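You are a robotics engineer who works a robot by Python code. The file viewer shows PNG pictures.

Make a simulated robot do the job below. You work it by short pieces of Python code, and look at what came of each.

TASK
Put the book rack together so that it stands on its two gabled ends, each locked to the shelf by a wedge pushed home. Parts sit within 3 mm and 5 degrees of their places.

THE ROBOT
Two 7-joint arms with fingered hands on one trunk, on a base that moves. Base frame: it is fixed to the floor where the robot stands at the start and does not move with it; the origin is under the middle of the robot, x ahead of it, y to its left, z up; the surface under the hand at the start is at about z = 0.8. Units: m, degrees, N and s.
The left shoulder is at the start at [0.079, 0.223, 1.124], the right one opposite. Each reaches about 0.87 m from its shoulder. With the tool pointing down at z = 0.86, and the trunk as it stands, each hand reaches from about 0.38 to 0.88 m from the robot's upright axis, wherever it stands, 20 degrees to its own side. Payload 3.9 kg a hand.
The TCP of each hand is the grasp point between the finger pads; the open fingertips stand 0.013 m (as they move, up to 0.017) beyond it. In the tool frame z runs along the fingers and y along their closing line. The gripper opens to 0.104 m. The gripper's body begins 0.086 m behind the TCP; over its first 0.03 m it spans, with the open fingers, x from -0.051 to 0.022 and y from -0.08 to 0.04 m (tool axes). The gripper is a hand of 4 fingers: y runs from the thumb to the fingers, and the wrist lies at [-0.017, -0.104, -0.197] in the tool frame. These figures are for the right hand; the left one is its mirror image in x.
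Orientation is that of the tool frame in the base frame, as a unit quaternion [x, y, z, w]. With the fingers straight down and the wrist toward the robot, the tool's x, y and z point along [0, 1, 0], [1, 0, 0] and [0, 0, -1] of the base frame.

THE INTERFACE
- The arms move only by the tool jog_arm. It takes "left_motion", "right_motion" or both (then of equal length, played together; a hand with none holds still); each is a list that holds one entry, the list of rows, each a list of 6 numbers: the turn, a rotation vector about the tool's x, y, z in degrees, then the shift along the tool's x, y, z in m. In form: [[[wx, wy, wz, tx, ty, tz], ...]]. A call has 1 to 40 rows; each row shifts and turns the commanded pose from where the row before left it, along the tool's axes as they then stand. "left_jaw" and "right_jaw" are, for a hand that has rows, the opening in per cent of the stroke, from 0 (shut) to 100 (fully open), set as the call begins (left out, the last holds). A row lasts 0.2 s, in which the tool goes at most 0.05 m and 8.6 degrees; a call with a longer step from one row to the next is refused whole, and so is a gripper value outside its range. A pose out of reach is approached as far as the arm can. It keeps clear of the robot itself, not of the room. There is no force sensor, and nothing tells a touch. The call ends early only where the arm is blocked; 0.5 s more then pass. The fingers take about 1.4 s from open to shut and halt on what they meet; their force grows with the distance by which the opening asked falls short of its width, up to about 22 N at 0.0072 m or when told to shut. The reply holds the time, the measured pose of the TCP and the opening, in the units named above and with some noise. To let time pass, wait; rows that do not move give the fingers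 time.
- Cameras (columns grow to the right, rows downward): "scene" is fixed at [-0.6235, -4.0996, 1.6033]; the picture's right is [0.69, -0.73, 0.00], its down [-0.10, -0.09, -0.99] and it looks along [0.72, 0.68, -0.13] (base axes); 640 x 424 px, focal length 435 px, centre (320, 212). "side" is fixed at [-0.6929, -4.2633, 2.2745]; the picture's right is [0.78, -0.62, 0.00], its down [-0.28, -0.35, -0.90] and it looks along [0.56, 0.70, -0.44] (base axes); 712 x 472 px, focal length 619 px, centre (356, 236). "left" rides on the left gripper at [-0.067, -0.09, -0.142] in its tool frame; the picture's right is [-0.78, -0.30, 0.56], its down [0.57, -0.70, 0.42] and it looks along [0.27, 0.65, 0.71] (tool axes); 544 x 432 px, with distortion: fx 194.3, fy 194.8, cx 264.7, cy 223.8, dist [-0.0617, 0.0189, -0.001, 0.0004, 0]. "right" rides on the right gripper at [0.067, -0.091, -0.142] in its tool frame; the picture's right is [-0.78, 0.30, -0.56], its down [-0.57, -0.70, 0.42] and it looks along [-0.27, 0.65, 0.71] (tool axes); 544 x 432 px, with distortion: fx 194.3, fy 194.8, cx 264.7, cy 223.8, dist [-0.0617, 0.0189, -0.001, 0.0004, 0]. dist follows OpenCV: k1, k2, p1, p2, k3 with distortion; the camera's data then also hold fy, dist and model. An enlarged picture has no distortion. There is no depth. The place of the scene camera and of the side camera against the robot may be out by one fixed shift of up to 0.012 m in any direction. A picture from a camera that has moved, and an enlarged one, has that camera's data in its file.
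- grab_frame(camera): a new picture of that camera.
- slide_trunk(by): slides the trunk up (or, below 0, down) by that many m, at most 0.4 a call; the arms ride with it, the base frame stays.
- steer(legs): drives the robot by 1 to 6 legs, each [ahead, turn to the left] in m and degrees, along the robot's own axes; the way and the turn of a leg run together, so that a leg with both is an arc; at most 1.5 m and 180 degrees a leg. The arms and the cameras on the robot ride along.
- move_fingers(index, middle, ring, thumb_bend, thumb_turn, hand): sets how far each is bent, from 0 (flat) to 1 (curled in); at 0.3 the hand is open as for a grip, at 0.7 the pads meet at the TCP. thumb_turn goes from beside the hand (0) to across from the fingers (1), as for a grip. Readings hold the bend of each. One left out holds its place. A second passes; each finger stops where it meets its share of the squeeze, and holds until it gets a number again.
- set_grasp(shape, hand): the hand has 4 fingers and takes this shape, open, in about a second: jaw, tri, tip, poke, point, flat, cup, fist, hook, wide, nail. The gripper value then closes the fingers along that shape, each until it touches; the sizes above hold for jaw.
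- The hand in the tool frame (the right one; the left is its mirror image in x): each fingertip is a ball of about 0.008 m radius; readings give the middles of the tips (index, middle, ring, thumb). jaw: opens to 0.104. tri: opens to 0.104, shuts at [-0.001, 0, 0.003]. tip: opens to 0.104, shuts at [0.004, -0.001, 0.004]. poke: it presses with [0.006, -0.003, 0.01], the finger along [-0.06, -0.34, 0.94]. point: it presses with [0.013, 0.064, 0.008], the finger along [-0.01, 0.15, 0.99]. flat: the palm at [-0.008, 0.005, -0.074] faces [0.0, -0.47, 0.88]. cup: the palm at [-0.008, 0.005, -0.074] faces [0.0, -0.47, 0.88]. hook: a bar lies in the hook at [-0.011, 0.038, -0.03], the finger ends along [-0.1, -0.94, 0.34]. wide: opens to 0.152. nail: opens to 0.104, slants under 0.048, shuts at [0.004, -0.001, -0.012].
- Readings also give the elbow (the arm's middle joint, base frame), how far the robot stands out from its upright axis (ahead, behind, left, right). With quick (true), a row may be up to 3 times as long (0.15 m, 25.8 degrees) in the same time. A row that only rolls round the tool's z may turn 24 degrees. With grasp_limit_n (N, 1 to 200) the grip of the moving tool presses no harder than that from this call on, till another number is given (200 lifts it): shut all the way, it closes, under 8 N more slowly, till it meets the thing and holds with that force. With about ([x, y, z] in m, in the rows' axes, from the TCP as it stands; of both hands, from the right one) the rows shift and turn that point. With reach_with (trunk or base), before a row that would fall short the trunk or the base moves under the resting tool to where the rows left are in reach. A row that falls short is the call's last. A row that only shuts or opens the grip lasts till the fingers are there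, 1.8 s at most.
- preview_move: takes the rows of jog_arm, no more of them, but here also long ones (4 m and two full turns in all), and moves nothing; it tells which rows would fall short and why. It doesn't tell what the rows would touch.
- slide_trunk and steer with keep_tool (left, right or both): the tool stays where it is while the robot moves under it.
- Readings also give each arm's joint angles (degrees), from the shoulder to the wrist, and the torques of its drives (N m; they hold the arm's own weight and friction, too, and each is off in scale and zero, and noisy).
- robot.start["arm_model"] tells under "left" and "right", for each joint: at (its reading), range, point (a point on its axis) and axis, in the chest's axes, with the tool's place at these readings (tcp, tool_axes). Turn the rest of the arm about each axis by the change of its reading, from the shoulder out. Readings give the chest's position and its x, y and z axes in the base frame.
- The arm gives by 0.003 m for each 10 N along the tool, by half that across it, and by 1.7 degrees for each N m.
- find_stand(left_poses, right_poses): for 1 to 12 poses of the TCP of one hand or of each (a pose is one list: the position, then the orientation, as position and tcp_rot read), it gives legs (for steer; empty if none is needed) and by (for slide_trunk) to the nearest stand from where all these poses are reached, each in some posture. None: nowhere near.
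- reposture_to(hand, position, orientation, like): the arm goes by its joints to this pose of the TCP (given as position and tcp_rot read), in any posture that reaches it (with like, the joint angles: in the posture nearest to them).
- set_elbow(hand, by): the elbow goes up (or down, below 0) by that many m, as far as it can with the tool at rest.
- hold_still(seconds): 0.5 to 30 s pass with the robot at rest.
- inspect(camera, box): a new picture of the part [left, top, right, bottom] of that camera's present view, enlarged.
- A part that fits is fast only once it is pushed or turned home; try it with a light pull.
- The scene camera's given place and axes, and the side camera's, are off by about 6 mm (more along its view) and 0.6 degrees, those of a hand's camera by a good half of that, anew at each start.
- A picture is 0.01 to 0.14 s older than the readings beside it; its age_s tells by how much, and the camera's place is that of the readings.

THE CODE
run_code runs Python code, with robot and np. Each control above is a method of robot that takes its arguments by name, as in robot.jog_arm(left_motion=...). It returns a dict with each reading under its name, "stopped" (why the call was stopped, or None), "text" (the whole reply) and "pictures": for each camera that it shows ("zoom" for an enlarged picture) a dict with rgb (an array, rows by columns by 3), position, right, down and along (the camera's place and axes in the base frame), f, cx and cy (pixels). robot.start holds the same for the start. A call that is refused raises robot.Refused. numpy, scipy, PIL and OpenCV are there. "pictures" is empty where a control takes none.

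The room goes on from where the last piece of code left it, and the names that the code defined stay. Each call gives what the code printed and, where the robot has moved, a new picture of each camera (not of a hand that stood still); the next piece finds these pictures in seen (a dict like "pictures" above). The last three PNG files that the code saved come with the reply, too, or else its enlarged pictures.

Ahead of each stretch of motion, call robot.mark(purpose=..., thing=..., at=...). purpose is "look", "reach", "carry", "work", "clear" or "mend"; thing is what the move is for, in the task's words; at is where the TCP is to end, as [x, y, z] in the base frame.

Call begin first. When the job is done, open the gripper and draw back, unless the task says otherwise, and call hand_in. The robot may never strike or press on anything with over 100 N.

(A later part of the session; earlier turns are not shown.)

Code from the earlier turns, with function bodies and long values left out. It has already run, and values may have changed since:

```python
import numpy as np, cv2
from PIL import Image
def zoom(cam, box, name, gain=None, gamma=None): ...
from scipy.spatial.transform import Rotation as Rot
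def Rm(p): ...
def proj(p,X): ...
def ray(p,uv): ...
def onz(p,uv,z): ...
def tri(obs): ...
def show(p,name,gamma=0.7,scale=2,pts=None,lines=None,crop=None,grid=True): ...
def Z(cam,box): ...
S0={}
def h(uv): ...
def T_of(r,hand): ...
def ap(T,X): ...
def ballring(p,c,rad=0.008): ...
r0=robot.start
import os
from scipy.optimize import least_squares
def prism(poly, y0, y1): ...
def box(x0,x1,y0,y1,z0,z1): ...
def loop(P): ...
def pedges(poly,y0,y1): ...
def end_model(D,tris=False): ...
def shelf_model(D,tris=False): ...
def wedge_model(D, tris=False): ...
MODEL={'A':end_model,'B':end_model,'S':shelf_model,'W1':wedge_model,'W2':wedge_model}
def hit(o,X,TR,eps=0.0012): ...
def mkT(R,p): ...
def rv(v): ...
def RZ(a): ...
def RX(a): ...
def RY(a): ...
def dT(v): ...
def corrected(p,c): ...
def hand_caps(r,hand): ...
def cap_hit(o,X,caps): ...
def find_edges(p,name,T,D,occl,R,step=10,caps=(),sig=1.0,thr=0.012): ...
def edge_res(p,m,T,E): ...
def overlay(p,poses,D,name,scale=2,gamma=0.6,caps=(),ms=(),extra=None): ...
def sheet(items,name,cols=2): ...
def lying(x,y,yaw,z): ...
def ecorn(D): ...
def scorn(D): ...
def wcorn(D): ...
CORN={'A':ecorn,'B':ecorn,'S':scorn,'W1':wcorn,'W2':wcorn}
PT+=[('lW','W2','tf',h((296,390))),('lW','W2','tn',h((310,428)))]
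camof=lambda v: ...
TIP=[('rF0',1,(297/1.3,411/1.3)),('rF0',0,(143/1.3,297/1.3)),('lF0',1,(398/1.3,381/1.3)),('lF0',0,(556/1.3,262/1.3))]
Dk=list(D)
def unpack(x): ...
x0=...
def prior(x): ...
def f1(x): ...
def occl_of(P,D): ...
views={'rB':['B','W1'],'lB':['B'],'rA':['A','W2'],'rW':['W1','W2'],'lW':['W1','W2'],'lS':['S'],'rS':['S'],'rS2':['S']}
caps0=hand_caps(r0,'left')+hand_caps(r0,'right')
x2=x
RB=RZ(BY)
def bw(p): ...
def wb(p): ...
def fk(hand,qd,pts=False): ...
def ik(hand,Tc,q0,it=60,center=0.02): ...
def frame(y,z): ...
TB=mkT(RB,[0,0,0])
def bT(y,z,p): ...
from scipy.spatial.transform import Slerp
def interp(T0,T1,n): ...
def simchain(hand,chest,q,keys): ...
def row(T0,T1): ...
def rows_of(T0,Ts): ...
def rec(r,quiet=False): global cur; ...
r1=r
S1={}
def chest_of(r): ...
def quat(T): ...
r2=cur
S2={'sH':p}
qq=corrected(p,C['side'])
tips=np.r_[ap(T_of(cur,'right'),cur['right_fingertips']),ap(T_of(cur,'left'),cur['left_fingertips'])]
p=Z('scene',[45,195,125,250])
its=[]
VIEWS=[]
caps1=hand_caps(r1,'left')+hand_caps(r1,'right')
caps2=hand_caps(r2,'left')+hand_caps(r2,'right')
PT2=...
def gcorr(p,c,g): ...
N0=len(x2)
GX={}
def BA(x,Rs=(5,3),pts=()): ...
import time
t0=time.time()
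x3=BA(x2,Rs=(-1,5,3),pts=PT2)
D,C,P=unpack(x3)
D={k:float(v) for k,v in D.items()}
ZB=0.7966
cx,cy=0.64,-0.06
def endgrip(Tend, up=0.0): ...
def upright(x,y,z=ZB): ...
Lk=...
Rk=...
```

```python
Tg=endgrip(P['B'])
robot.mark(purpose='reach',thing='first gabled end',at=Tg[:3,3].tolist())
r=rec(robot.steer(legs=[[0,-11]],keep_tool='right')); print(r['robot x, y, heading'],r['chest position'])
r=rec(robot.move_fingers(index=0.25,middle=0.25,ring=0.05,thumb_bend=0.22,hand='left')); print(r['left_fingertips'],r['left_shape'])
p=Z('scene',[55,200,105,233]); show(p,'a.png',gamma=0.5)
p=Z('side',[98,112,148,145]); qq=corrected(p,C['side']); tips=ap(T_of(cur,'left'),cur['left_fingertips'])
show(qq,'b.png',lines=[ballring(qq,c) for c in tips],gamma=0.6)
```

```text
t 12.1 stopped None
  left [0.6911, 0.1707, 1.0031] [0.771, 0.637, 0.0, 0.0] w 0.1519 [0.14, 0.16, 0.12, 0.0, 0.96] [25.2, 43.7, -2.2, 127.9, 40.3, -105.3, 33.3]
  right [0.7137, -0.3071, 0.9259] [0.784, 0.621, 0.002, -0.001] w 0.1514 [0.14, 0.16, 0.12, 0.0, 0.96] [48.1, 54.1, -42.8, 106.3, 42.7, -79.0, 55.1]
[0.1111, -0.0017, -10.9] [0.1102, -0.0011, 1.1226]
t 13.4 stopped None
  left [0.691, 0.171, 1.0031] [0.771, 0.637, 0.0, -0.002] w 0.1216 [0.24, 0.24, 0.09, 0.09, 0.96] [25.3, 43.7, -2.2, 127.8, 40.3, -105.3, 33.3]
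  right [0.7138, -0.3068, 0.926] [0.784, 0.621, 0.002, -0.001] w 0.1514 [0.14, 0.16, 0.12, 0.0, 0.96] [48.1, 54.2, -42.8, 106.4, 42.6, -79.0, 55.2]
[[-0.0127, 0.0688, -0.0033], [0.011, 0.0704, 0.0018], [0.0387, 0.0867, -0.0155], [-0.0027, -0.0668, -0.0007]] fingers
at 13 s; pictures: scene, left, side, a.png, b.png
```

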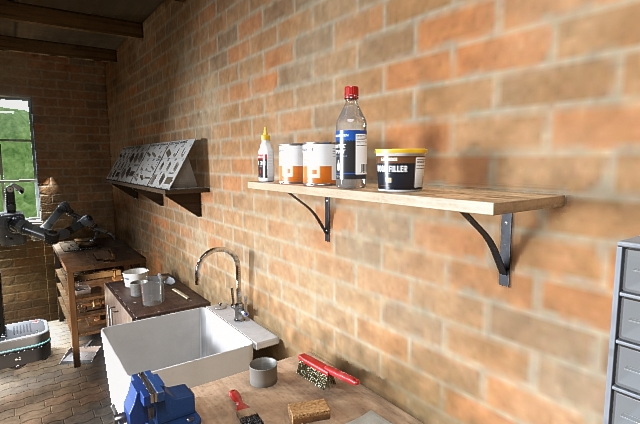

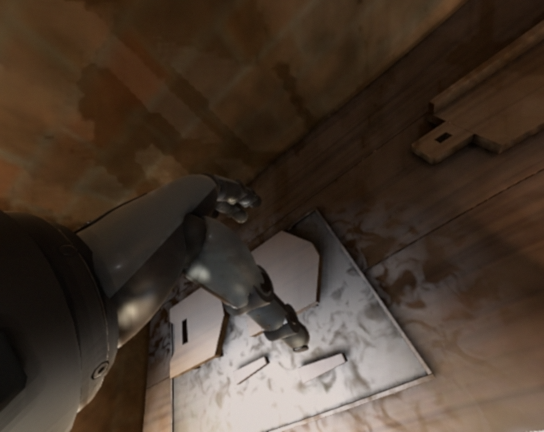

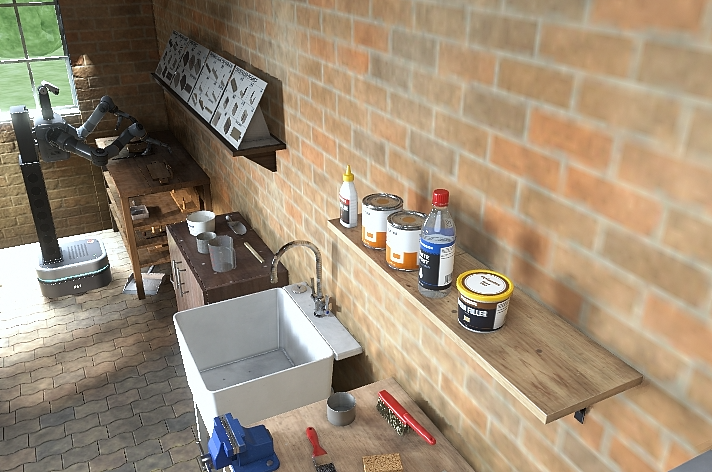

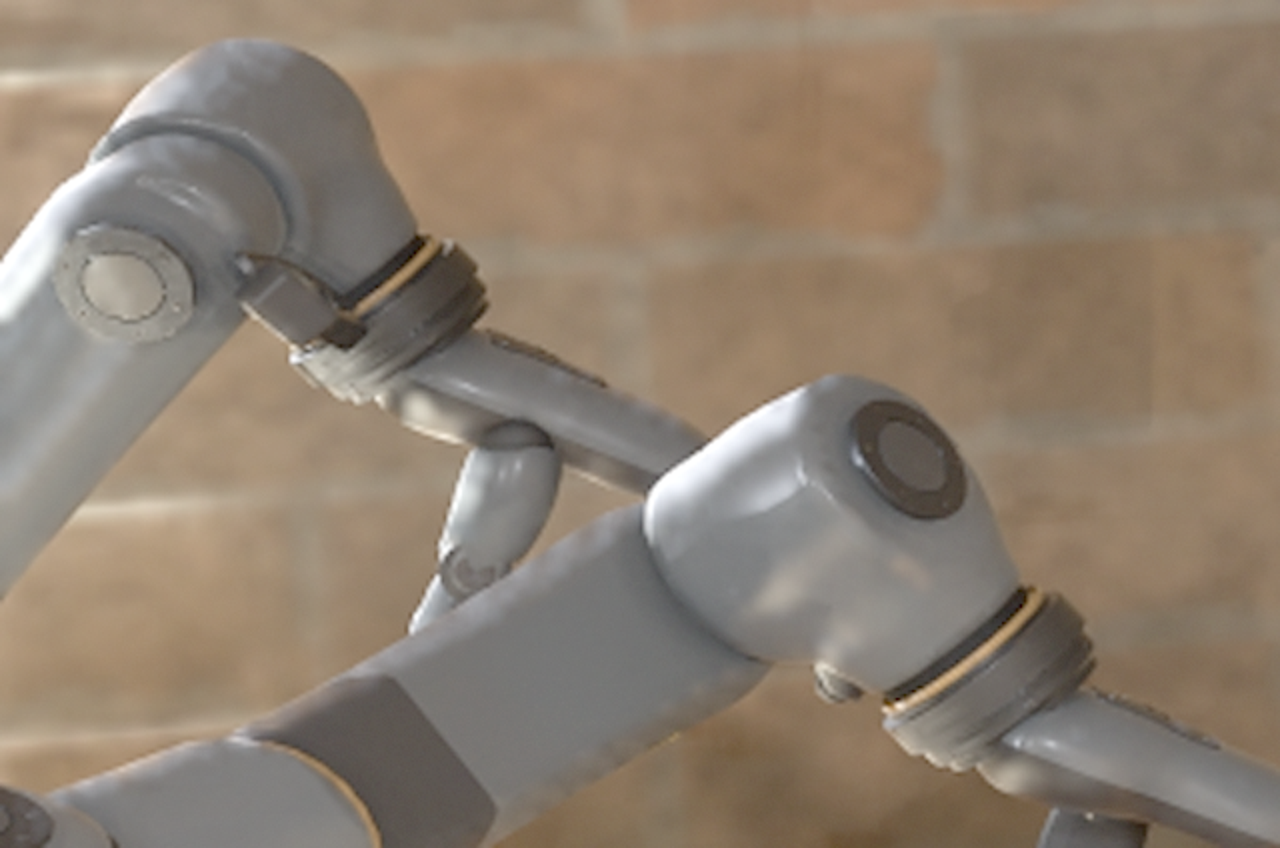

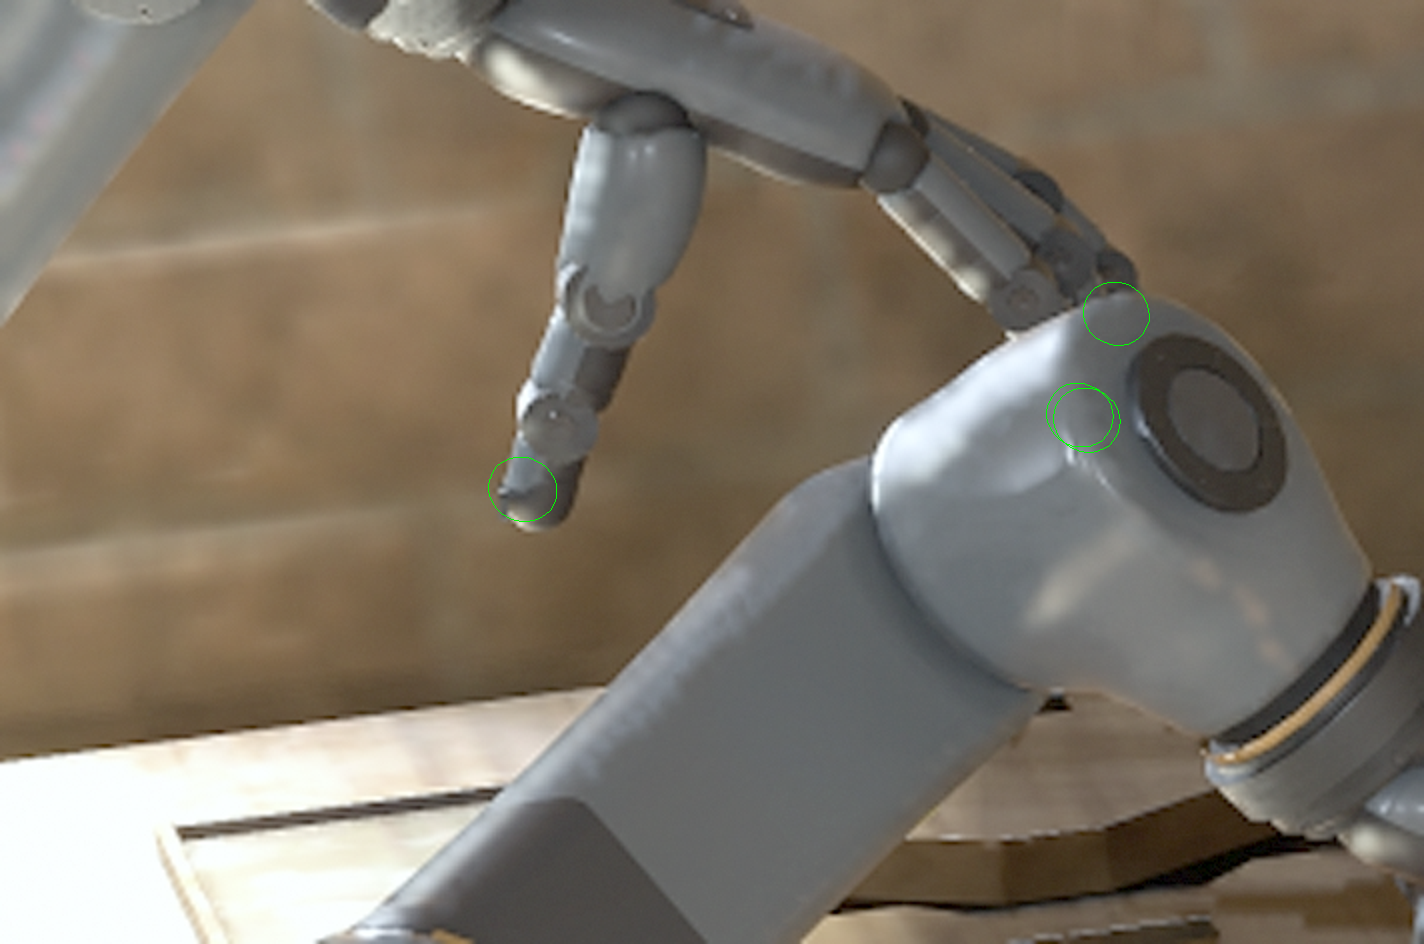

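```python
from scipy.interpolate import CubicSpline, PchipInterpolator
CAMT={}
for hd,s in(('right',1),('left',-1)):
    Rs=[];ps=[]
    for r_,p in((r0,S0[hd[0]+'B']),(r1,S1[hd[0]+'B']),(r2,S2['rS' if hd=='right' else 'lB'])):
        T=T_of(r_,hd); Rs.append(T[:3,:3].T@Rm(p))
    CAMT[hd]=Rot.from_matrix(Rs).mean().as_matrix()
M=np.diag([-1,1,1.]); Rr=Rot.from_matrix([CAMT['right'],M@CAMT['left']@M]).mean().as_matrix()
CAMT={'right':mkT(Rr,[0.067,-0.0908,-0.142]),'left':mkT(M@Rr@M,[-0.067,-0.0905,-0.142])}
def camT(p): return mkT(Rot.from_matrix(Rm(p)).as_matrix(),p['position'])
def avgT(Ts,w=None): return mkT(Rot.from_matrix([T[:3,:3] for T in Ts]).mean(w).as_matrix(),np.average([T[:3,3] for T in Ts],0,weights=w))
def tcp_meas(hd):
    p=robot.grab_frame(camera=hd)['pictures'][hd]
    return avgT([T_of(cur,hd),camT(p)@np.linalg.inv(CAMT[hd])])
def diffT(A,B):
    return np.r_[np.degrees(Rot.from_matrix(B[:3,:3]@A[:3,:3].T).as_rotvec())@RB,(B[:3,3]-A[:3,3])@RB*1000]
CMD={hd:tcp_meas(hd) for hd in('left','right')}
def dense(T0,Ws,smooth=True):
    Ts=[T0]+list(Ws); d=[max(np.linalg.norm(b[:3,3]-a[:3,3]),0.25*Rot.from_matrix(a[:3,:3].T@b[:3,:3]).magnitude(),1e-5) for a,b in zip(Ts,Ts[1:])]
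    s=np.r_[0,np.cumsum(d)]; u=np.linspace(0,s[-1],400); Pp=np.array([T[:3,3] for T in Ts])@RB
    pos=(PchipInterpolator(s,Pp)(u) if smooth and len(Ts)>2 else np.stack([np.interp(u,s,Pp[:,i]) for i in range(3)],1))@RB.T
    R=Slerp(s,Rot.from_matrix([T[:3,:3] for T in Ts]))(np.clip(u,0,s[-1]))
    return pos,R
def timing(pos,R,v,w):
    d=np.maximum(np.linalg.norm(np.diff(pos,axis=0),axis=1)/v,np.degrees((R[:-1].inv()*R[1:]).magnitude())/w)+1e-9
    return np.r_[0,np.cumsum(d)]
def prof(n,ramp=2.5):
    k=np.arange(n)+0.5; sp=np.minimum(1,np.minimum(k,n-k)/ramp); return np.cumsum(sp)/sp.sum(),sp.sum()
def plan(ways,v=0.035,w=7.5,nmin=1,smooth=True,ramp=2.5):
    Dn={hd:dense(CMD[hd],W,smooth) for hd,W in ways.items()}; Sn={hd:timing(*Dn[hd],v,w) for hd in ways}
    n=nmin
    while prof(n,ramp)[1]<max(s[-1] for s in Sn.values()): n+=1
    out={}
    for hd in ways:
        pos,R=Dn[hd]; s=Sn[hd]; u=np.clip(prof(n,ramp)[0]*s[-1],0,s[-1]); Rr=Slerp(s,R)(u).as_matrix()
        out[hd]=[mkT(Rr[i],[np.interp(u[i],s,pos[:,j]) for j in range(3)]) for i in range(n)]
    return out
def play(paths,dry=False,**kw):
    a={hd+'_motion':[rows_of(CMD[hd],Ts)] for hd,Ts in paths.items()}
    pv=robot.preview_move(**a)['text']
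    if dry or 'fall short' in pv:
        print('PREVIEW',len(list(paths.values())[0]),'rows:',pv); return None
    r=robot.jog_arm(**a,**kw); rec(r,True)
    print('t',r['clock'],'rows',len(list(paths.values())[0]),'stopped',r['stopped'])
    for hd,Ts in paths.items():
        CMD[hd]=Ts[-1]; print(' ',hd,'meas-cmd (deg,mm bench)',np.round(diffT(CMD[hd],tcp_meas(hd)),2),'q',r[hd+'_joint angles'],'w',r[hd+'_gripper_width'])
        print('   tips',np.round(np.array(r[hd+'_fingertips'])*1000,1).tolist(),'tq',r[hd+'_joint torques'])
    return r
def go(ways,v=0.035,w=7.5,nmin=1,smooth=True,ramp=2.5,dry=False,**kw): return play(plan(ways,v,w,nmin,smooth,ramp),dry,**kw)
def up(T,dz): T=T.copy(); T[2,3]+=dz; return T
def shb(T,d): T=T.copy(); T[:3,3]+=RB@np.array(d,float); return T
TgS=P['S']@mkT(frame([1,0,0],[0,0,-1]),[-0.006,0.003,0.004])
TpB=P['B']@mkT(frame([0,0,-1],[0,-1,0]),[0,0.007+0.035,0.0545+0.069])
print(CMD['left'][:3,3],TpB[:3,3],TgS[:3,3])
robot.mark(purpose='reach',thing='first gabled end and shelf',at=TpB[:3,3].tolist())
go({'left':[up(TpB,0.04),TpB],'right':[up(TgS,0.05),TgS]})
print(cur['chest position'])
```

```text
[0.6911 0.1709 1.0031] [0.766  0.1901 0.8684] [ 0.7075 -0.3109  0.8095]
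t 17.1 rows 16 stopped None
  left meas-cmd (deg,mm bench) [ 0.21 -0.16  0.    0.55 -1.05  0.58] q [64.1, 58.2, -68.9, 95.4, 57.4, -109.9, 136.8] w 0.1181
   tips [[-13.0, 65.1, 0.1], [10.9, 67.3, 3.3], [38.6, 92.2, -17.6], [-2.7, -66.8, -0.7]] tq [16.94, 8.12, 7.15, 1.87, -1.29, -0.28, 0.04]
  right meas-cmd (deg,mm bench) [-0.09  0.13  0.16  1.43  0.13  1.  ] q [39.2, 50.7, -48.9, 101.3, 31.8, -67.9, 57.7] w 0.1518
   tips [[15.2, 83.2, -15.3], [-10.9, 84.3, -13.3], [-36.5, 84.2, -16.3], [-0.5, -83.5, -13.7]] tq [13.65, 5.79, 8.18, 3.67, -1.05, 0.29, 0.07]
[0.1107, 0.0001, 1.1219]
at 17 s; pictures: scene, right, left, side
```

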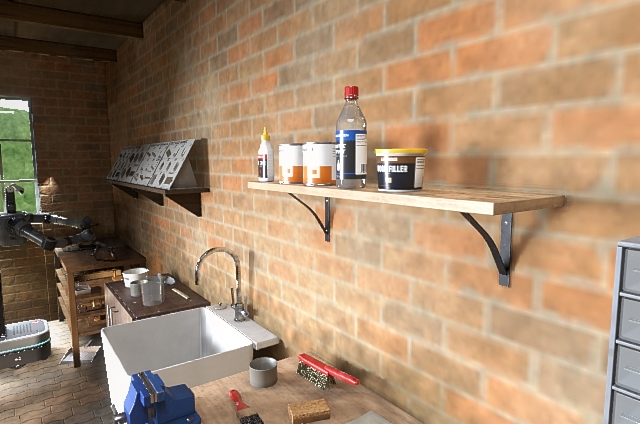

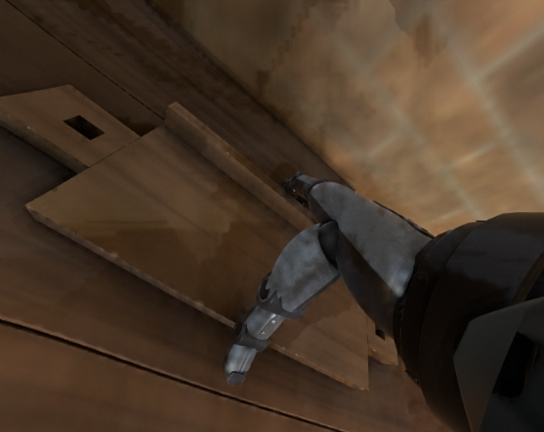

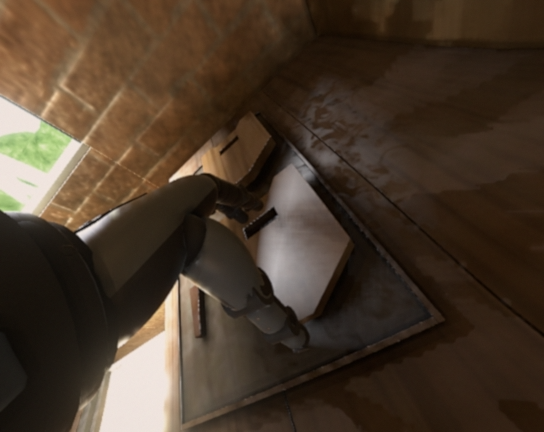

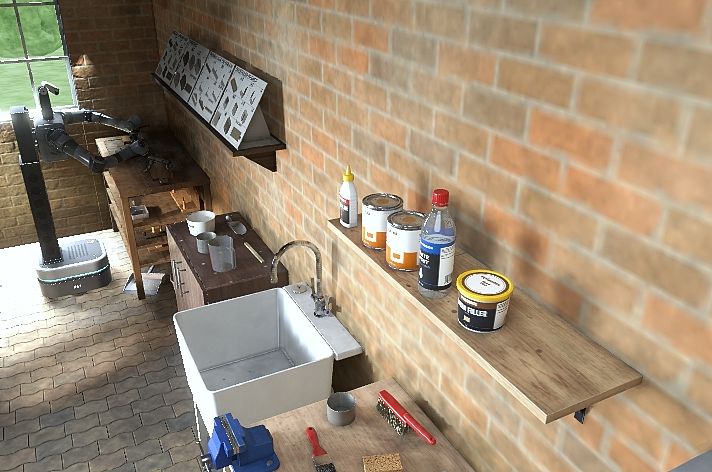

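```python
r3=cur; caps3=hand_caps(cur,'left')+hand_caps(cur,'right')
S3={'lM':Z('left',[210,170,300,245]),'lB':Z('left',[235,155,375,330]),'lA':Z('left',[180,105,300,200]),'lW':Z('left',[165,260,265,345]),'rS':Z('right',[0,75,200,235]),'rS2':Z('right',[190,290,410,410]),'rS3':Z('right',[130,120,330,290])}
for v,obs in {'lM':['B'],'lB':['B'],'lA':['A'],'lW':['W1'],'rS':['S'],'rS2':['S'],'rS3':['S']}.items(): VIEWS.append(dict(p=S3[v],cam=camof(v),g=camof(v)+'3',obs=obs,caps=caps3))
def multi(ps,poses,name,cols=2,scale=1.3,rings=True,gamma=0.6):
    its=[]; tips=np.r_[ap(T_of(cur,'right'),cur['right_fingertips']),ap(T_of(cur,'left'),cur['left_fingertips'])]
    for q in ps:
        ex=[(ballring(q,c),(255,255,0)) for c in tips if (c-q['position'])@q['along']>0.03] if rings else None
        if poses: overlay(q,poses,D,'t.png',scale=scale,extra=ex,gamma=gamma)
        else: show(q,'t.png',scale=scale,lines=ex,gamma=gamma)
        its.append(np.array(Image.open('t.png').resize((int(544*scale),int(435*scale)))))
    os.remove('t.png'); sheet(its,name,cols)
multi([corrected(S3[v],C[camof(v)]) for v in ['lM','lB','lA','rS','rS2','rS3']],P,'a.png')
```

```text
at 17 s; pictures: a.png
```

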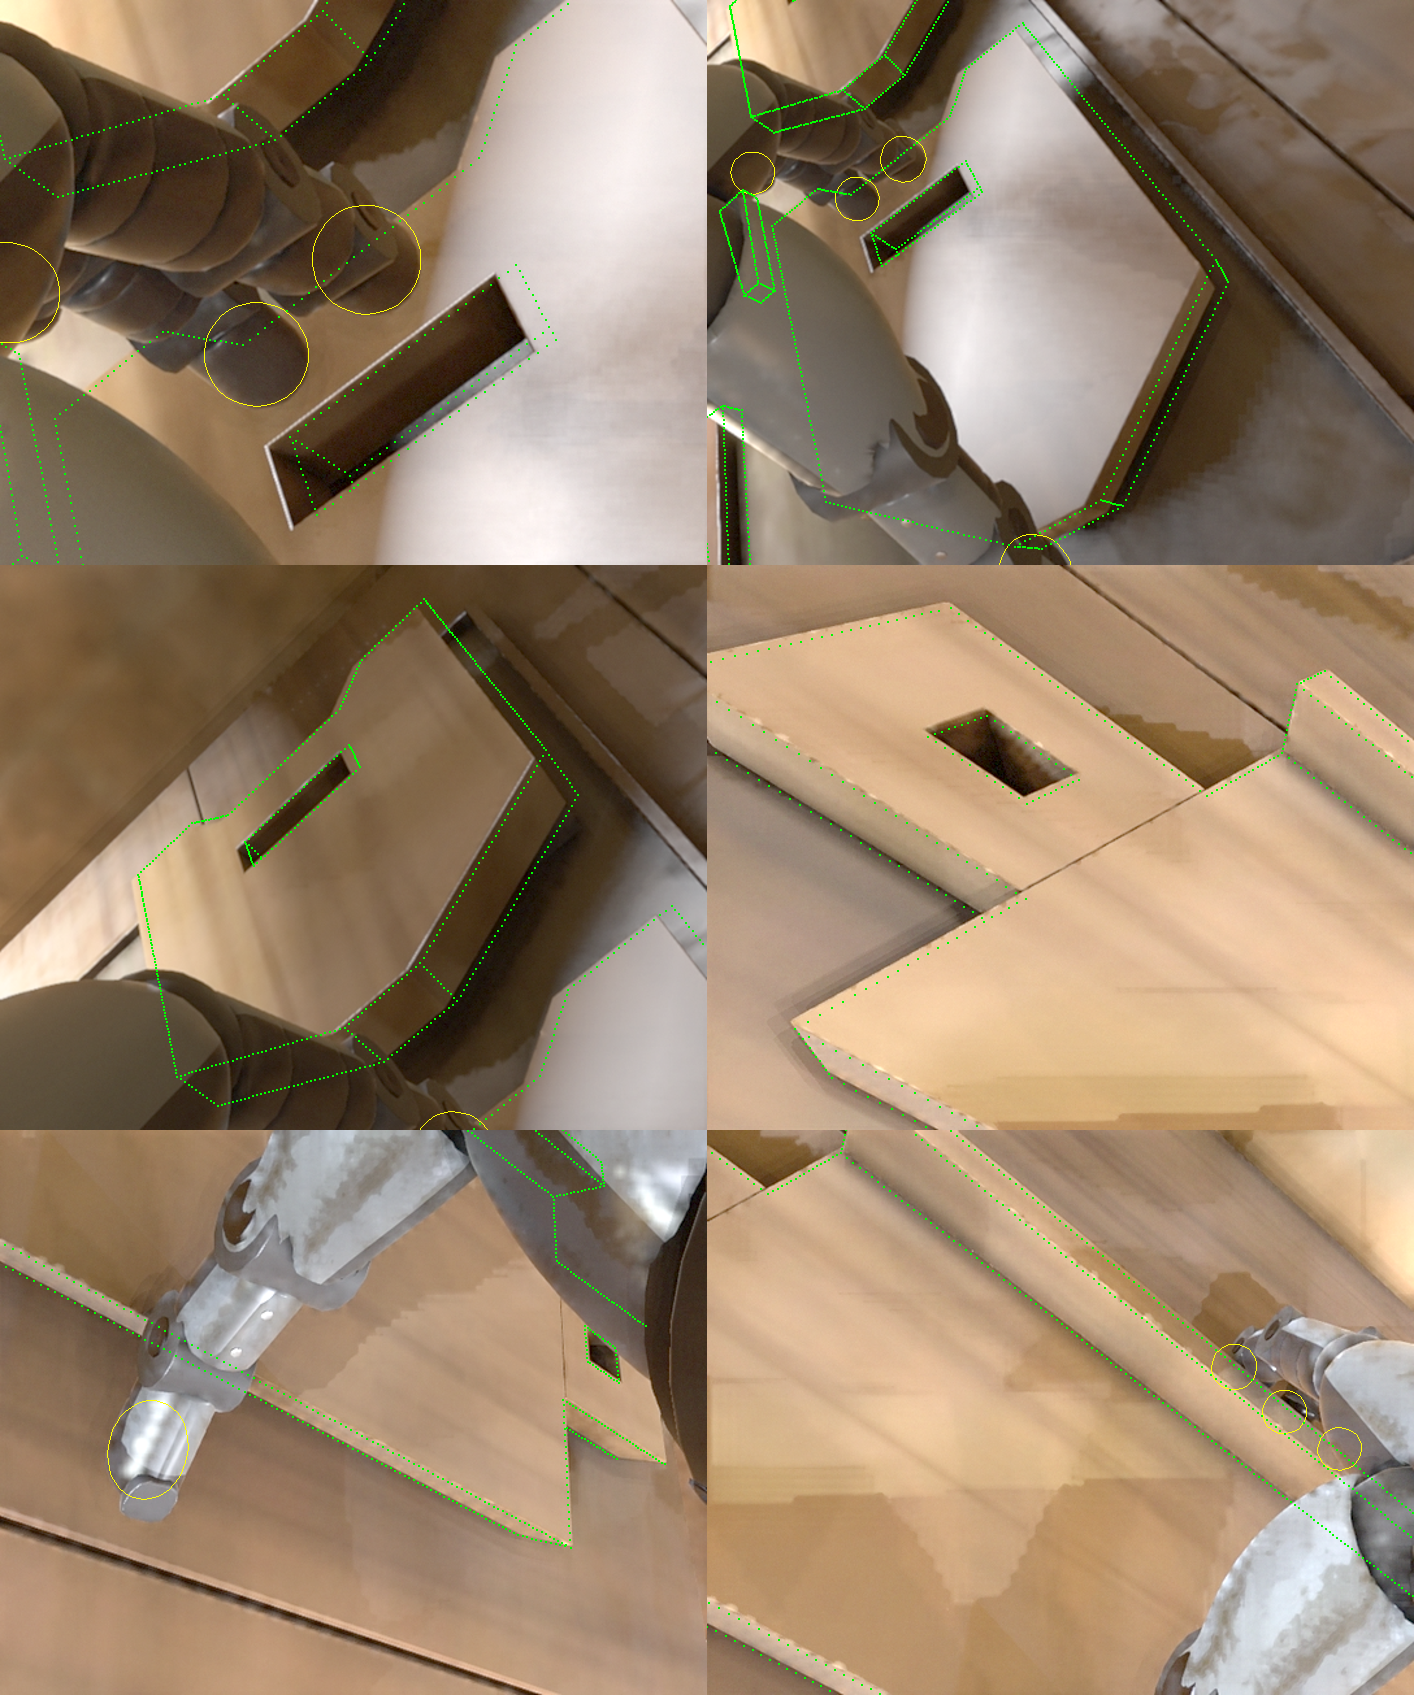

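```python
PT3=[(S3['lM'],'left3','B',k,(a/1.3,b/1.3)) for k,(a,b) in [('m_ff',(497,274)),('m_ft',(536,350)),('m_nt',(291,530)),('m_nf',(264,447)),('foot_fi',(496,57)),('notch_f',(460,166))]]
PT3+=[(S3['lB'],'left3','B',k,(a/1.3,b/1.3)) for k,(a,b) in [('sh_f',(492,264)),('foot_fo',(304,27))]]
PT3+=[(S3['lA'],'left3','A',k,(a/1.3,b/1.3)) for k,(a,b) in [('foot_fo',(416,42)),('sh_f',(535,194)),('top_f',(408,405)),('m_ff',(339,189)),('m_nt',(245,307))]]
t0=time.time(); x4=BA(x3,Rs=(-1,6,3),pts=PT2+PT3); D,C,P=unpack(x4); D={k:float(v) for k,v in D.items()}; print(time.time()-t0)
multi([gcorr(S3[v],C[camof(v)],GX[camof(v)+'3']) for v in ['lM','lB','lA','rS']],P,'a.png')
```

```text
{'eW': 150.2, 'eH': 175.3, 'eHs': 135.2, 'ewt': 28.2, 'et': 17.6, 'ewf': 88.7, 'ehn': 18.0, 'ewn': 57.3, 'mw': 50.9, 'm0': 44.8, 'mh': 18.6, 'sL': 300.8, 'sW': 130.1, 'st': 17.8, 'tw': 49.8, 'tl': 62.2, 'hw': 12.8, 'h0': 16.1, 'h1': 35.8, 'lt': 11.5, 'lh': 22.0, 'tc': 1.8, 'w0': 10.9, 'w1': 20.6, 'wL': 73.6, 'wt': 11.6}
{'left': array([-0.0057,  0.0046,  0.0036, -0.0009,  0.0013,  0.0007]), 'right': array([ 0.0015, -0.0002,  0.0018,  0.0021,  0.0003, -0.0062]), 'side': array([ 0.003 , -0.0049, -0.0021,  0.0008,  0.0014, -0.0008])}
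[  0.8301   0.5303 -11.0681   0.7867   0.31   -10.9049   0.7117  -0.3145 -13.4155   0.6115   0.2123 -11.4874   0.6741   0.3286  -6.8415   0.8293   0.8074
   0.8103]
tips [-0.311  -0.3057  0.2561 -0.4674 -0.4955  0.2547 -0.5331  0.3337]
{'left0': array([-0.5,  0.7, -0.3,  0.4,  0.1, -0.2]), 'left1': array([-0.2, -0.2, -0.2,  0.1, -0.1,  0.4]), 'left2': array([ 0. , -0. , -0.6, -1. , -0.7,  0.6]), 'left3': array([ 0.4, -0.3,  0.2,  0.3,  0.1, -0.1]), 'right0': array([ 0.1,  0.2, -0.3,  0.1, -0.1,  0.1]), 'right1': array([-0.1,  0.3,  1.3, -0.6,  0.4, -0.1]), 'right2': array([ 0.5, -0.5,  0. ,  0.4,  0.8,  0.4]), 'right3': array([ 0.3,  0.1, -0.1, -0.4, -0.4, -0.5])}
77.26160788536072
at 17 s; pictures: a.png
```

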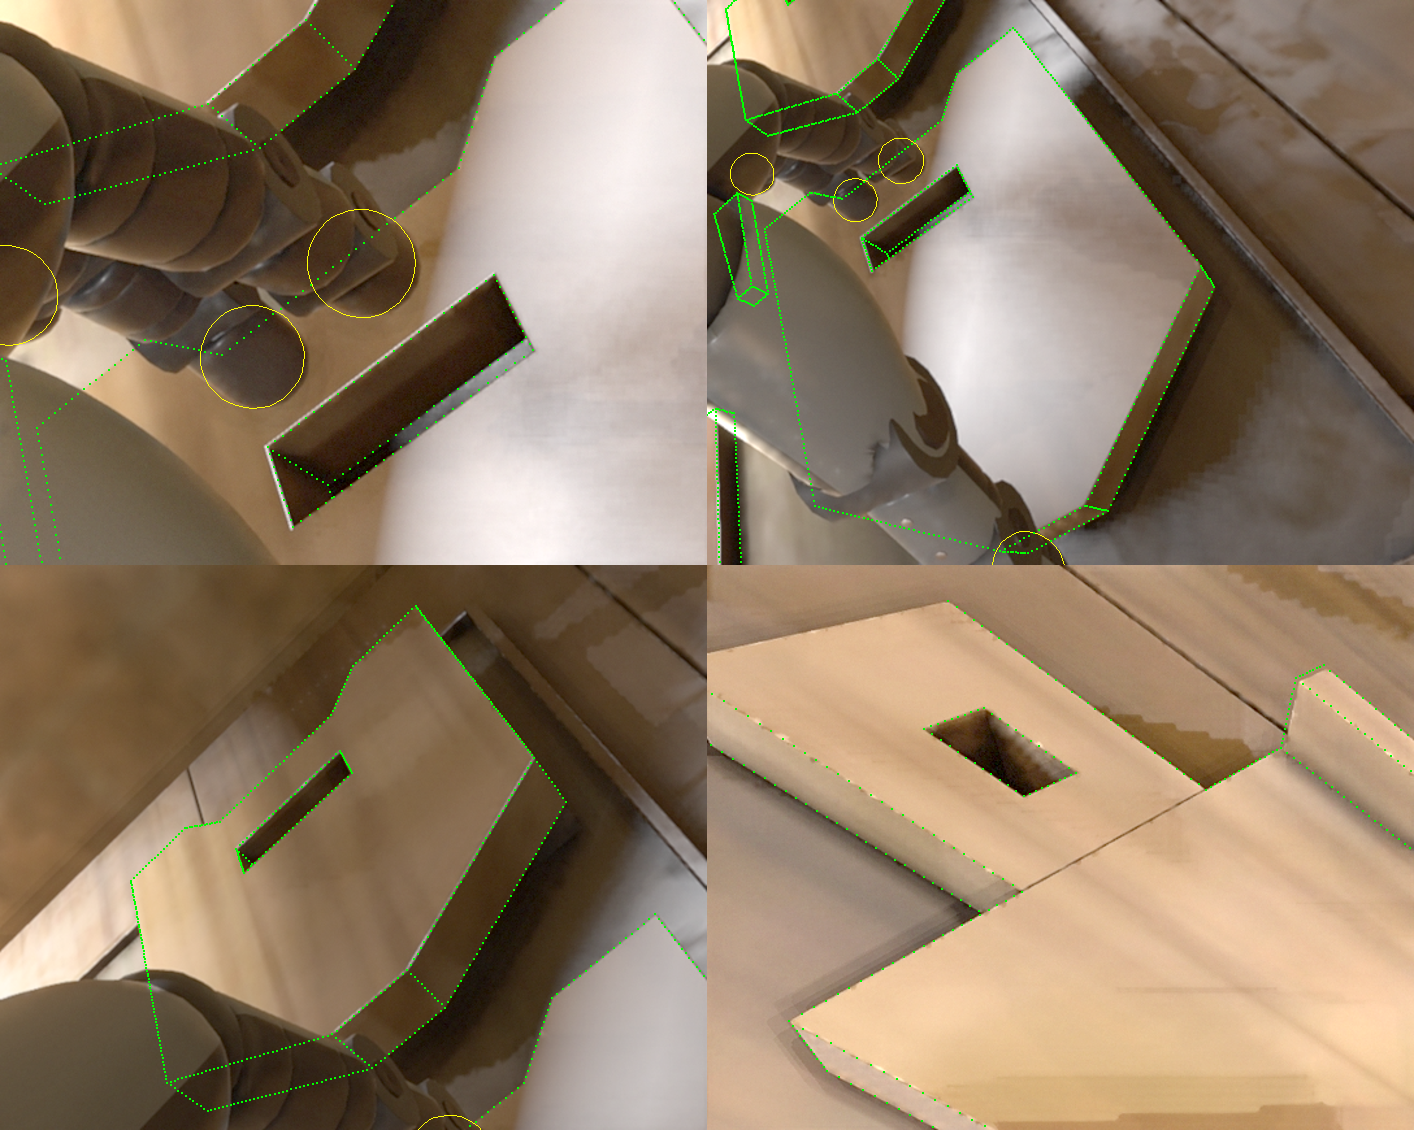

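```python
CAMT['right'][1,3]=-0.0905
def tool_of(p,hd): return camT(p)@np.linalg.inv(CAMT[hd])
def prior(x):
    D,C,P=unpack(x); r=[(x[:len(Dk)]-x0[:len(Dk)])/0.005,[(D['tc']-0.0015)/0.0003]]
    for c in('left','right'): r+=[C[c][:3]/np.radians(0.3),C[c][3:]/0.003]
    r+=[C['side'][:3]/np.radians(0.6),C['side'][3:]/0.012]
    for v,i,uv in TIP:
        hd=camof(v); X=ap(tool_of(S0[v],hd),r0[hd+'_fingertips'][i]); r.append((proj(corrected(S0[v],C[hd]),X)[0]-uv)/5)
    return np.concatenate(r)
x5=BA(x4,Rs=(-1,),pts=PT2+PT3); D,C,P=unpack(x5); D={k:float(v) for k,v in D.items()}
def toolg(p,hd,g):
    T=tool_of(p,hd); c=p['position']; return mkT(rv(g[:3])@T[:3,:3],c+g[3:]+rv(g[:3])@(T[:3,3]-c))
TL=toolg(S3['lM'],'left',GX['left3']); TR=toolg(S3['rS'],'right',GX['right3'])
print('L tips in B',ap(np.linalg.inv(P['B'])@TL,cur['left_fingertips'])*1000, diffT(CMD['left'],TL))
print('R tips in S',ap(np.linalg.inv(P['S'])@TR,cur['right_fingertips'])*1000, diffT(CMD['right'],TR))
p=Z('side',[130,140,180,175]); qq=corrected(p,C['side']); multi([qq],{'S':P['S']},'a.png',cols=1,scale=2)
p=Z('scene',[75,235,120,265]); show(p,'b.png',gamma=0.5)
```

```text
{'eW': 150.0, 'eH': 175.0, 'eHs': 135.0, 'ewt': 28.1, 'et': 17.6, 'ewf': 88.6, 'ehn': 17.9, 'ewn': 57.2, 'mw': 50.8, 'm0': 44.7, 'mh': 18.6, 'sL': 300.6, 'sW': 130.0, 'st': 17.8, 'tw': 49.8, 'tl': 62.1, 'hw': 12.8, 'h0': 16.1, 'h1': 35.7, 'lt': 11.5, 'lh': 22.0, 'tc': 1.8, 'w0': 10.9, 'w1': 20.5, 'wL': 73.5, 'wt': 11.6}
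{'left': array([-0.0061,  0.0043,  0.0037, -0.0009,  0.0014,  0.0018]), 'right': array([ 0.0015,  0.0001,  0.0019,  0.0007, -0.0002, -0.0055]), 'side': array([ 0.003 , -0.0049, -0.0021,  0.0007,  0.0015, -0.0007])}
[  0.8301   0.5304 -11.0767   0.7868   0.3105 -10.9065   0.712   -0.3134 -13.4231   0.6118   0.2129 -11.4867   0.6743   0.329   -6.8529   0.8289   0.8066
   0.8099]
tips [-1.1157 -0.1549 -0.4025 -0.5564 -0.7431 -0.0771 -0.3793 -0.2293]
{'left0': array([-0.5,  0.7, -0.3,  0.4,  0.1, -0.3]), 'left1': array([-0.2, -0.1, -0.1, -0. , -0. ,  0.3]), 'left2': array([ 0.1,  0.1, -0.7, -1.2, -0.6,  0.5]), 'left3': array([ 0.5, -0.5, -0. ,  0.7,  0.2,  0. ]), 'right0': array([ 0.2,  0.2, -0.3,  0.2, -0.2,  0.2]), 'right1': array([-0.1,  0.3,  1.4, -0.6,  0.3, -0.1]), 'right2': array([ 0.5, -0.4,  0.1,  0.1,  0.8,  0.4]), 'right3': array([ 0.3,  0.2, -0.1, -0.6, -0.3, -0.3])}
L tips in B [[ 16.9008  40.246   58.5509]
 [ -6.9835  36.9938  56.2582]
 [-34.6509  57.9099  31.3355]
 [  6.1492  40.5669 190.4169]] [ 0.1968 -0.1435 -0.0933  1.2602 -1.4456  0.518 ]
R tips in S [[ 78.4965  16.8152  18.4154]
 [ 79.6777  -9.2841  16.4524]
 [ 79.6744 -34.8795  19.4928]
 [-88.1541   0.5512  17.4108]] [-0.0815  0.1997  0.2441  0.2933 -0.0955  0.6029]
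at 17 s; pictures: a.png, b.png
```

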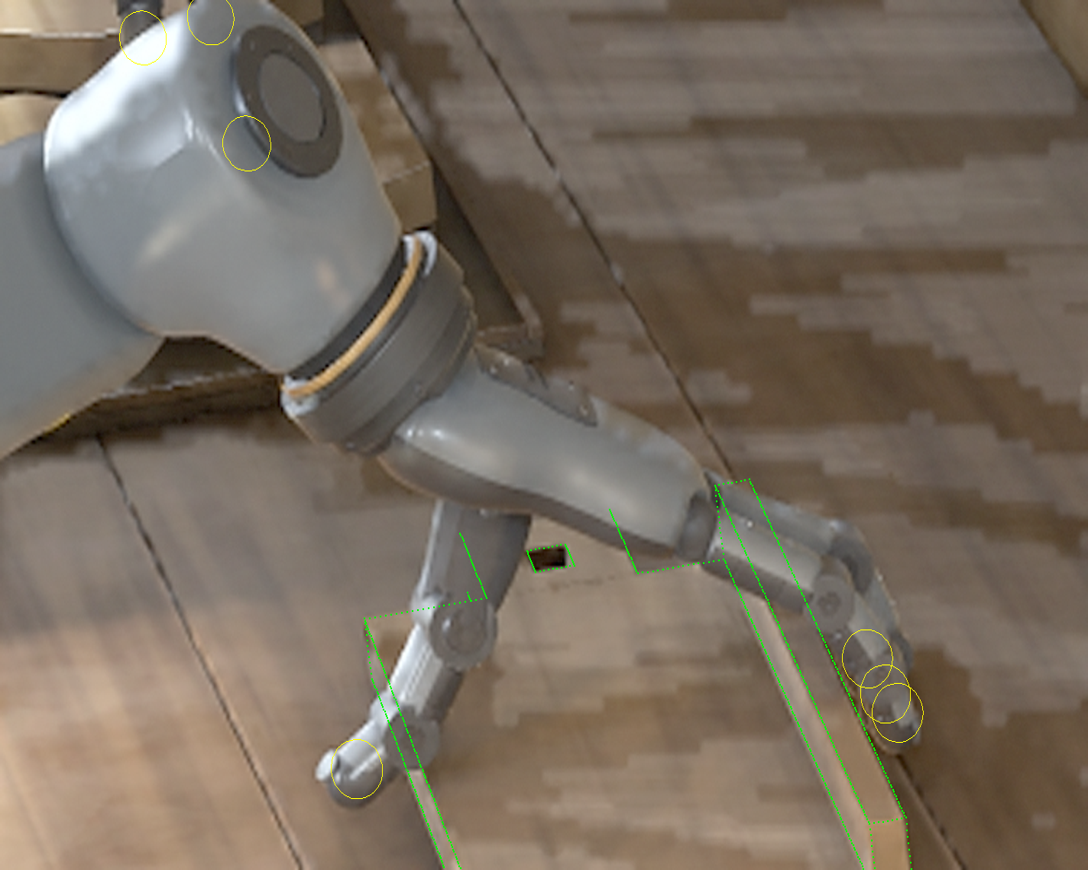

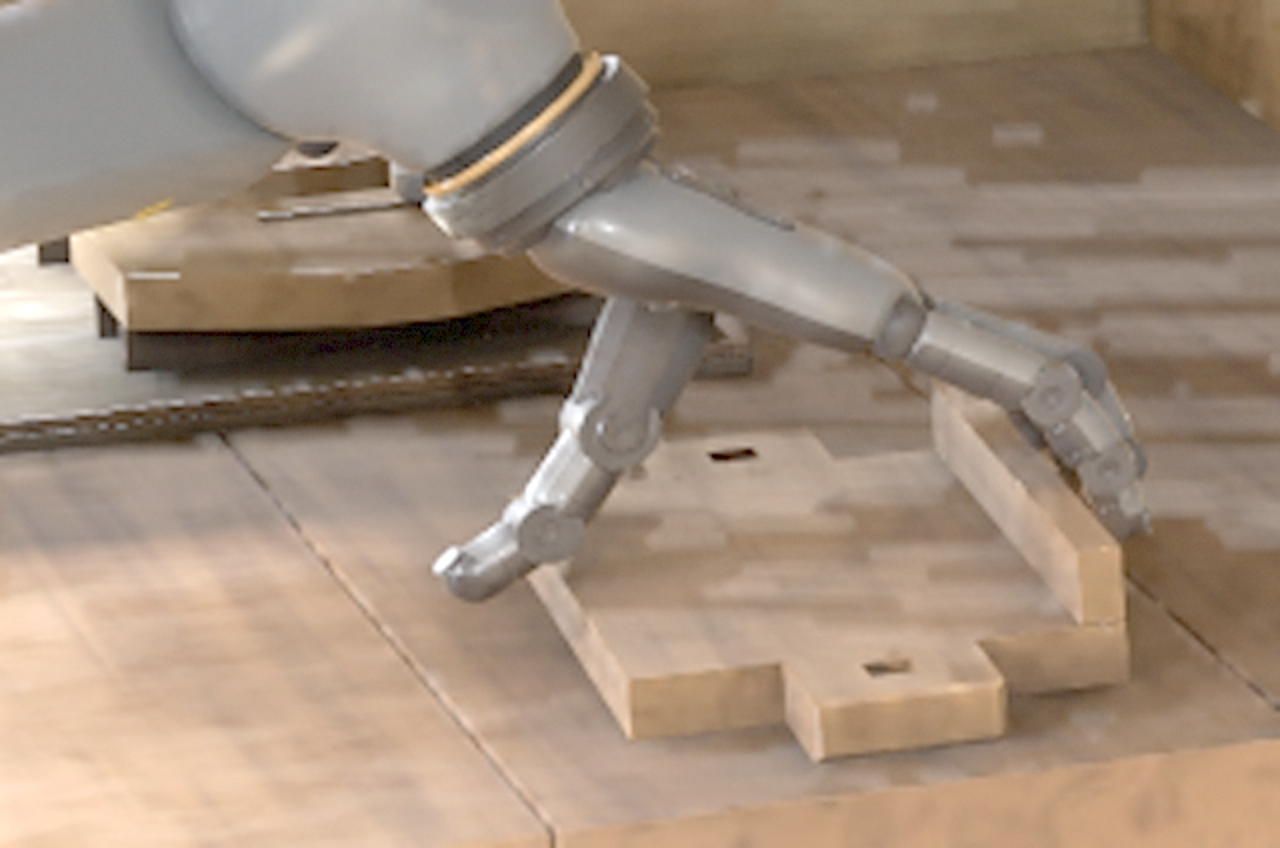

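```python
ZB=P['S'][2,3]-0.009; print(ZB)
TLoff=np.linalg.inv(CMD['left'])@TL
robot.mark(purpose='reach',thing='first gabled end',at=Tg[:3,3].tolist())
r=rec(robot.move_fingers(index=0.232,thumb_bend=0.2,hand='left')); print(r['left_fingertips'])
def grip_pose(Tend,tips,hgt,roll=3.0,u0=-0.0005):
    tips=np.array(tips); R=frame([0,0,-1],[0,-1,0])@RY(roll); mid=(tips[0]+tips[1])/2
    return Tend@mkT(R,np.array([u0,hgt,D['m0']+D['mh']/2])-R@mid)
for ro in(3,-3): print(ro,ap(np.linalg.inv(P['B'])@grip_pose(P['B'],cur['left_fingertips'],0.021,ro),cur['left_fingertips'])*1000)
```

```text
0.7976486064282727
t 18.2 stopped None
  left [0.7686, 0.1894, 0.8681] [0.095, 0.995, 0.001, 0.001] w 0.1209 [0.24, 0.25, 0.05, 0.22, 0.96] [64.0, 58.2, -68.9, 95.3, 57.3, -109.8, 136.7]
  right [0.709, -0.3117, 0.8104] [0.784, 0.621, -0.002, -0.001] w 0.1519 [0.14, 0.16, 0.12, 0.0, 0.96] [39.2, 50.8, -48.9, 101.3, 31.8, -67.9, 57.7]
[[-0.0132, 0.0671, -0.0011], [0.0109, 0.0673, 0.0033], [0.0386, 0.0922, -0.0176], [-0.002, -0.0682, -0.002]]
3 [[ 11.6486  22.5663  54.1543]
 [-12.6486  19.4337  53.9543]
 [-39.2168  41.7547  29.0543]
 [  0.5111  24.0513 189.4543]]
-3 [[ 11.4183  23.8276  54.1543]
 [-12.4183  18.1724  53.9543]
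 [-41.1742  37.594   29.0543]
 [  0.1866  24.1402 189.4543]]
at 18 s; pictures: scene, side
```

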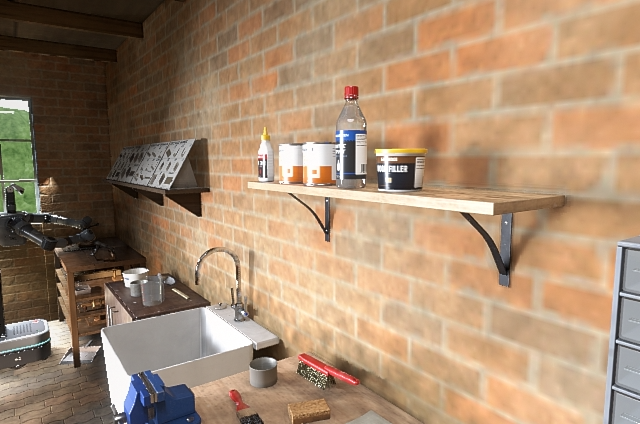

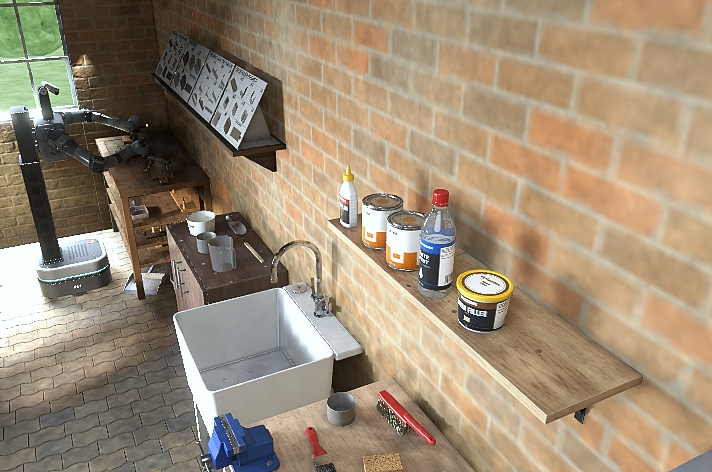

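```python
tipsL=np.array(cur['left_fingertips'])
T1=grip_pose(P['B'],tipsL,0.021,5)@np.linalg.inv(TLoff)
robot.mark(purpose='reach',thing='first gabled end and shelf',at=T1[:3,3].tolist())
go({'left':[T1],'right':[CMD['right']@mkT(np.eye(3),[0,-0.002,0.0005])]},v=0.012)
def track(vs,poses,free,Rs=(8,4,2.5),prior_=None,caps=None,sigp=(0.02,0.005),verbose=True,step=10):
    # vs: list of (corrected picture, [object names]); fits the 6-dof pose of each name in free
    poses=dict(poses); P0=dict(poses); E={k:MODEL[k](D) for k in poses}
    if caps is None: caps=hand_caps(cur,'left')+hand_caps(cur,'right')
    x=np.zeros(6*len(free))
    def ps(x):
        o=dict(P0)
        for i,k in enumerate(free): o[k]=P0[k]@dT(x[6*i:6*i+6])
        return o
    for R in Rs:
        po=ps(x); oc=occl_of(po,D)
        MS=[(q,m) for q,obs in vs for m in (find_edges(q,o,po[o],D,oc,R,caps=caps,step=step) for o in obs) if m is not None and len(m['idx'])]
        sc=max(0.6,R/5)
        def f(x):
            po=ps(x); r=[]
            for q,m in MS:
                e=edge_res(q,m,po[m['name']],E[m['name']])/sc; r.append(np.sign(e)*np.sqrt(np.log1p(e*e)))
            return np.concatenate(r+[x/np.tile([sigp[0]]*3+[sigp[1]]*3,len(free))])
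        sol=least_squares(f,x,x_scale=0.003,max_nfev=20); x=sol.x
    po=ps(x)
    if verbose:
        e=np.concatenate([edge_res(q,m,po[m['name']],E[m['name']])/m['w'] for q,m in MS]); sd=np.sqrt(np.diag(np.linalg.inv(sol.jac.T@sol.jac)))
        print('track n',len(e),'inl',int((abs(e)<1).sum()),'med %.2f'%np.median(abs(e)))
        for i,k in enumerate(free): print('  ',k,'moved',np.round(np.r_[np.degrees(x[6*i:6*i+3]),x[6*i+3:6*i+6]*1000],2),'sd',np.round(np.r_[np.degrees(sd[6*i:6*i+3]),sd[6*i+3:6*i+6]*1000],2))
    return po
def ZC(hd,box): return corrected(Z(hd,box),C[hd])
def tool_c(q,hd): return camT(q)@np.linalg.inv(CAMT[hd]@dT(C[hd]))
def ZX(hd,X,pad=8,minw=90):
    g=corrected(robot.grab_frame(camera=hd)['pictures'][hd],C[hd]); uv=proj(g,X); H,W=g['rgb'].shape[:2]
    lo=uv.min(0)-pad; hi=uv.max(0)+pad; c=(lo+hi)/2; s=np.maximum(hi-lo,[minw,minw*0.8]); lo=np.maximum(c-s/2,0); hi=np.minimum(c+s/2,[W,H])
    return ZC(hd,[*lo,*hi])
q1=ZC('left',[205,165,295,237]); q2=ZC('left',[225,140,385,330])
po=track([(q1,['B']),(q2,['B'])],P,['B'])
print('L tips in B',ap(np.linalg.inv(po['B'])@tool_c(q1,'left'),cur['left_fingertips'])*1000)
multi([q1,q2],po,'a.png')
```

```text
t 19.4 rows 4 stopped None
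  left meas-cmd (deg,mm bench) [-0.11 -0.04 -0.28  1.23 -0.52 -0.33] q [66.6, 57.0, -73.6, 91.4, 62.0, -108.6, 134.6] w 0.1209
   tips [[-13.2, 67.1, -1.1], [10.9, 67.3, 3.3], [38.6, 92.2, -17.6], [-2.0, -68.2, -2.0]] tq [18.27, 8.41, 6.99, 2.07, -1.29, -0.35, 0.09]
  right meas-cmd (deg,mm bench) [-0.04  0.13  0.24  0.67 -0.13  0.73] q [39.1, 51.2, -49.2, 101.8, 31.8, -67.7, 58.1] w 0.1518
   tips [[15.2, 83.2, -15.3], [-10.9, 84.3, -13.3], [-36.5, 84.2, -16.3], [-0.5, -83.5, -13.7]] tq [12.92, 5.86, 7.11, 3.97, -0.64, 0.05, -0.07]
track n 184 inl 172 med 0.26
   B moved [-0.07  0.01  0.18 -0.75  0.51  0.23] sd [0.06 0.05 0.08 0.08 0.07 0.09]
L tips in B [[ 12.303   20.8245  53.8607]
 [-12.0968  18.6339  53.6184]
 [-37.7276  41.856   28.5604]
 [  0.9426  23.3395 189.1269]]
at 19 s; pictures: scene, left, side, a.png
```

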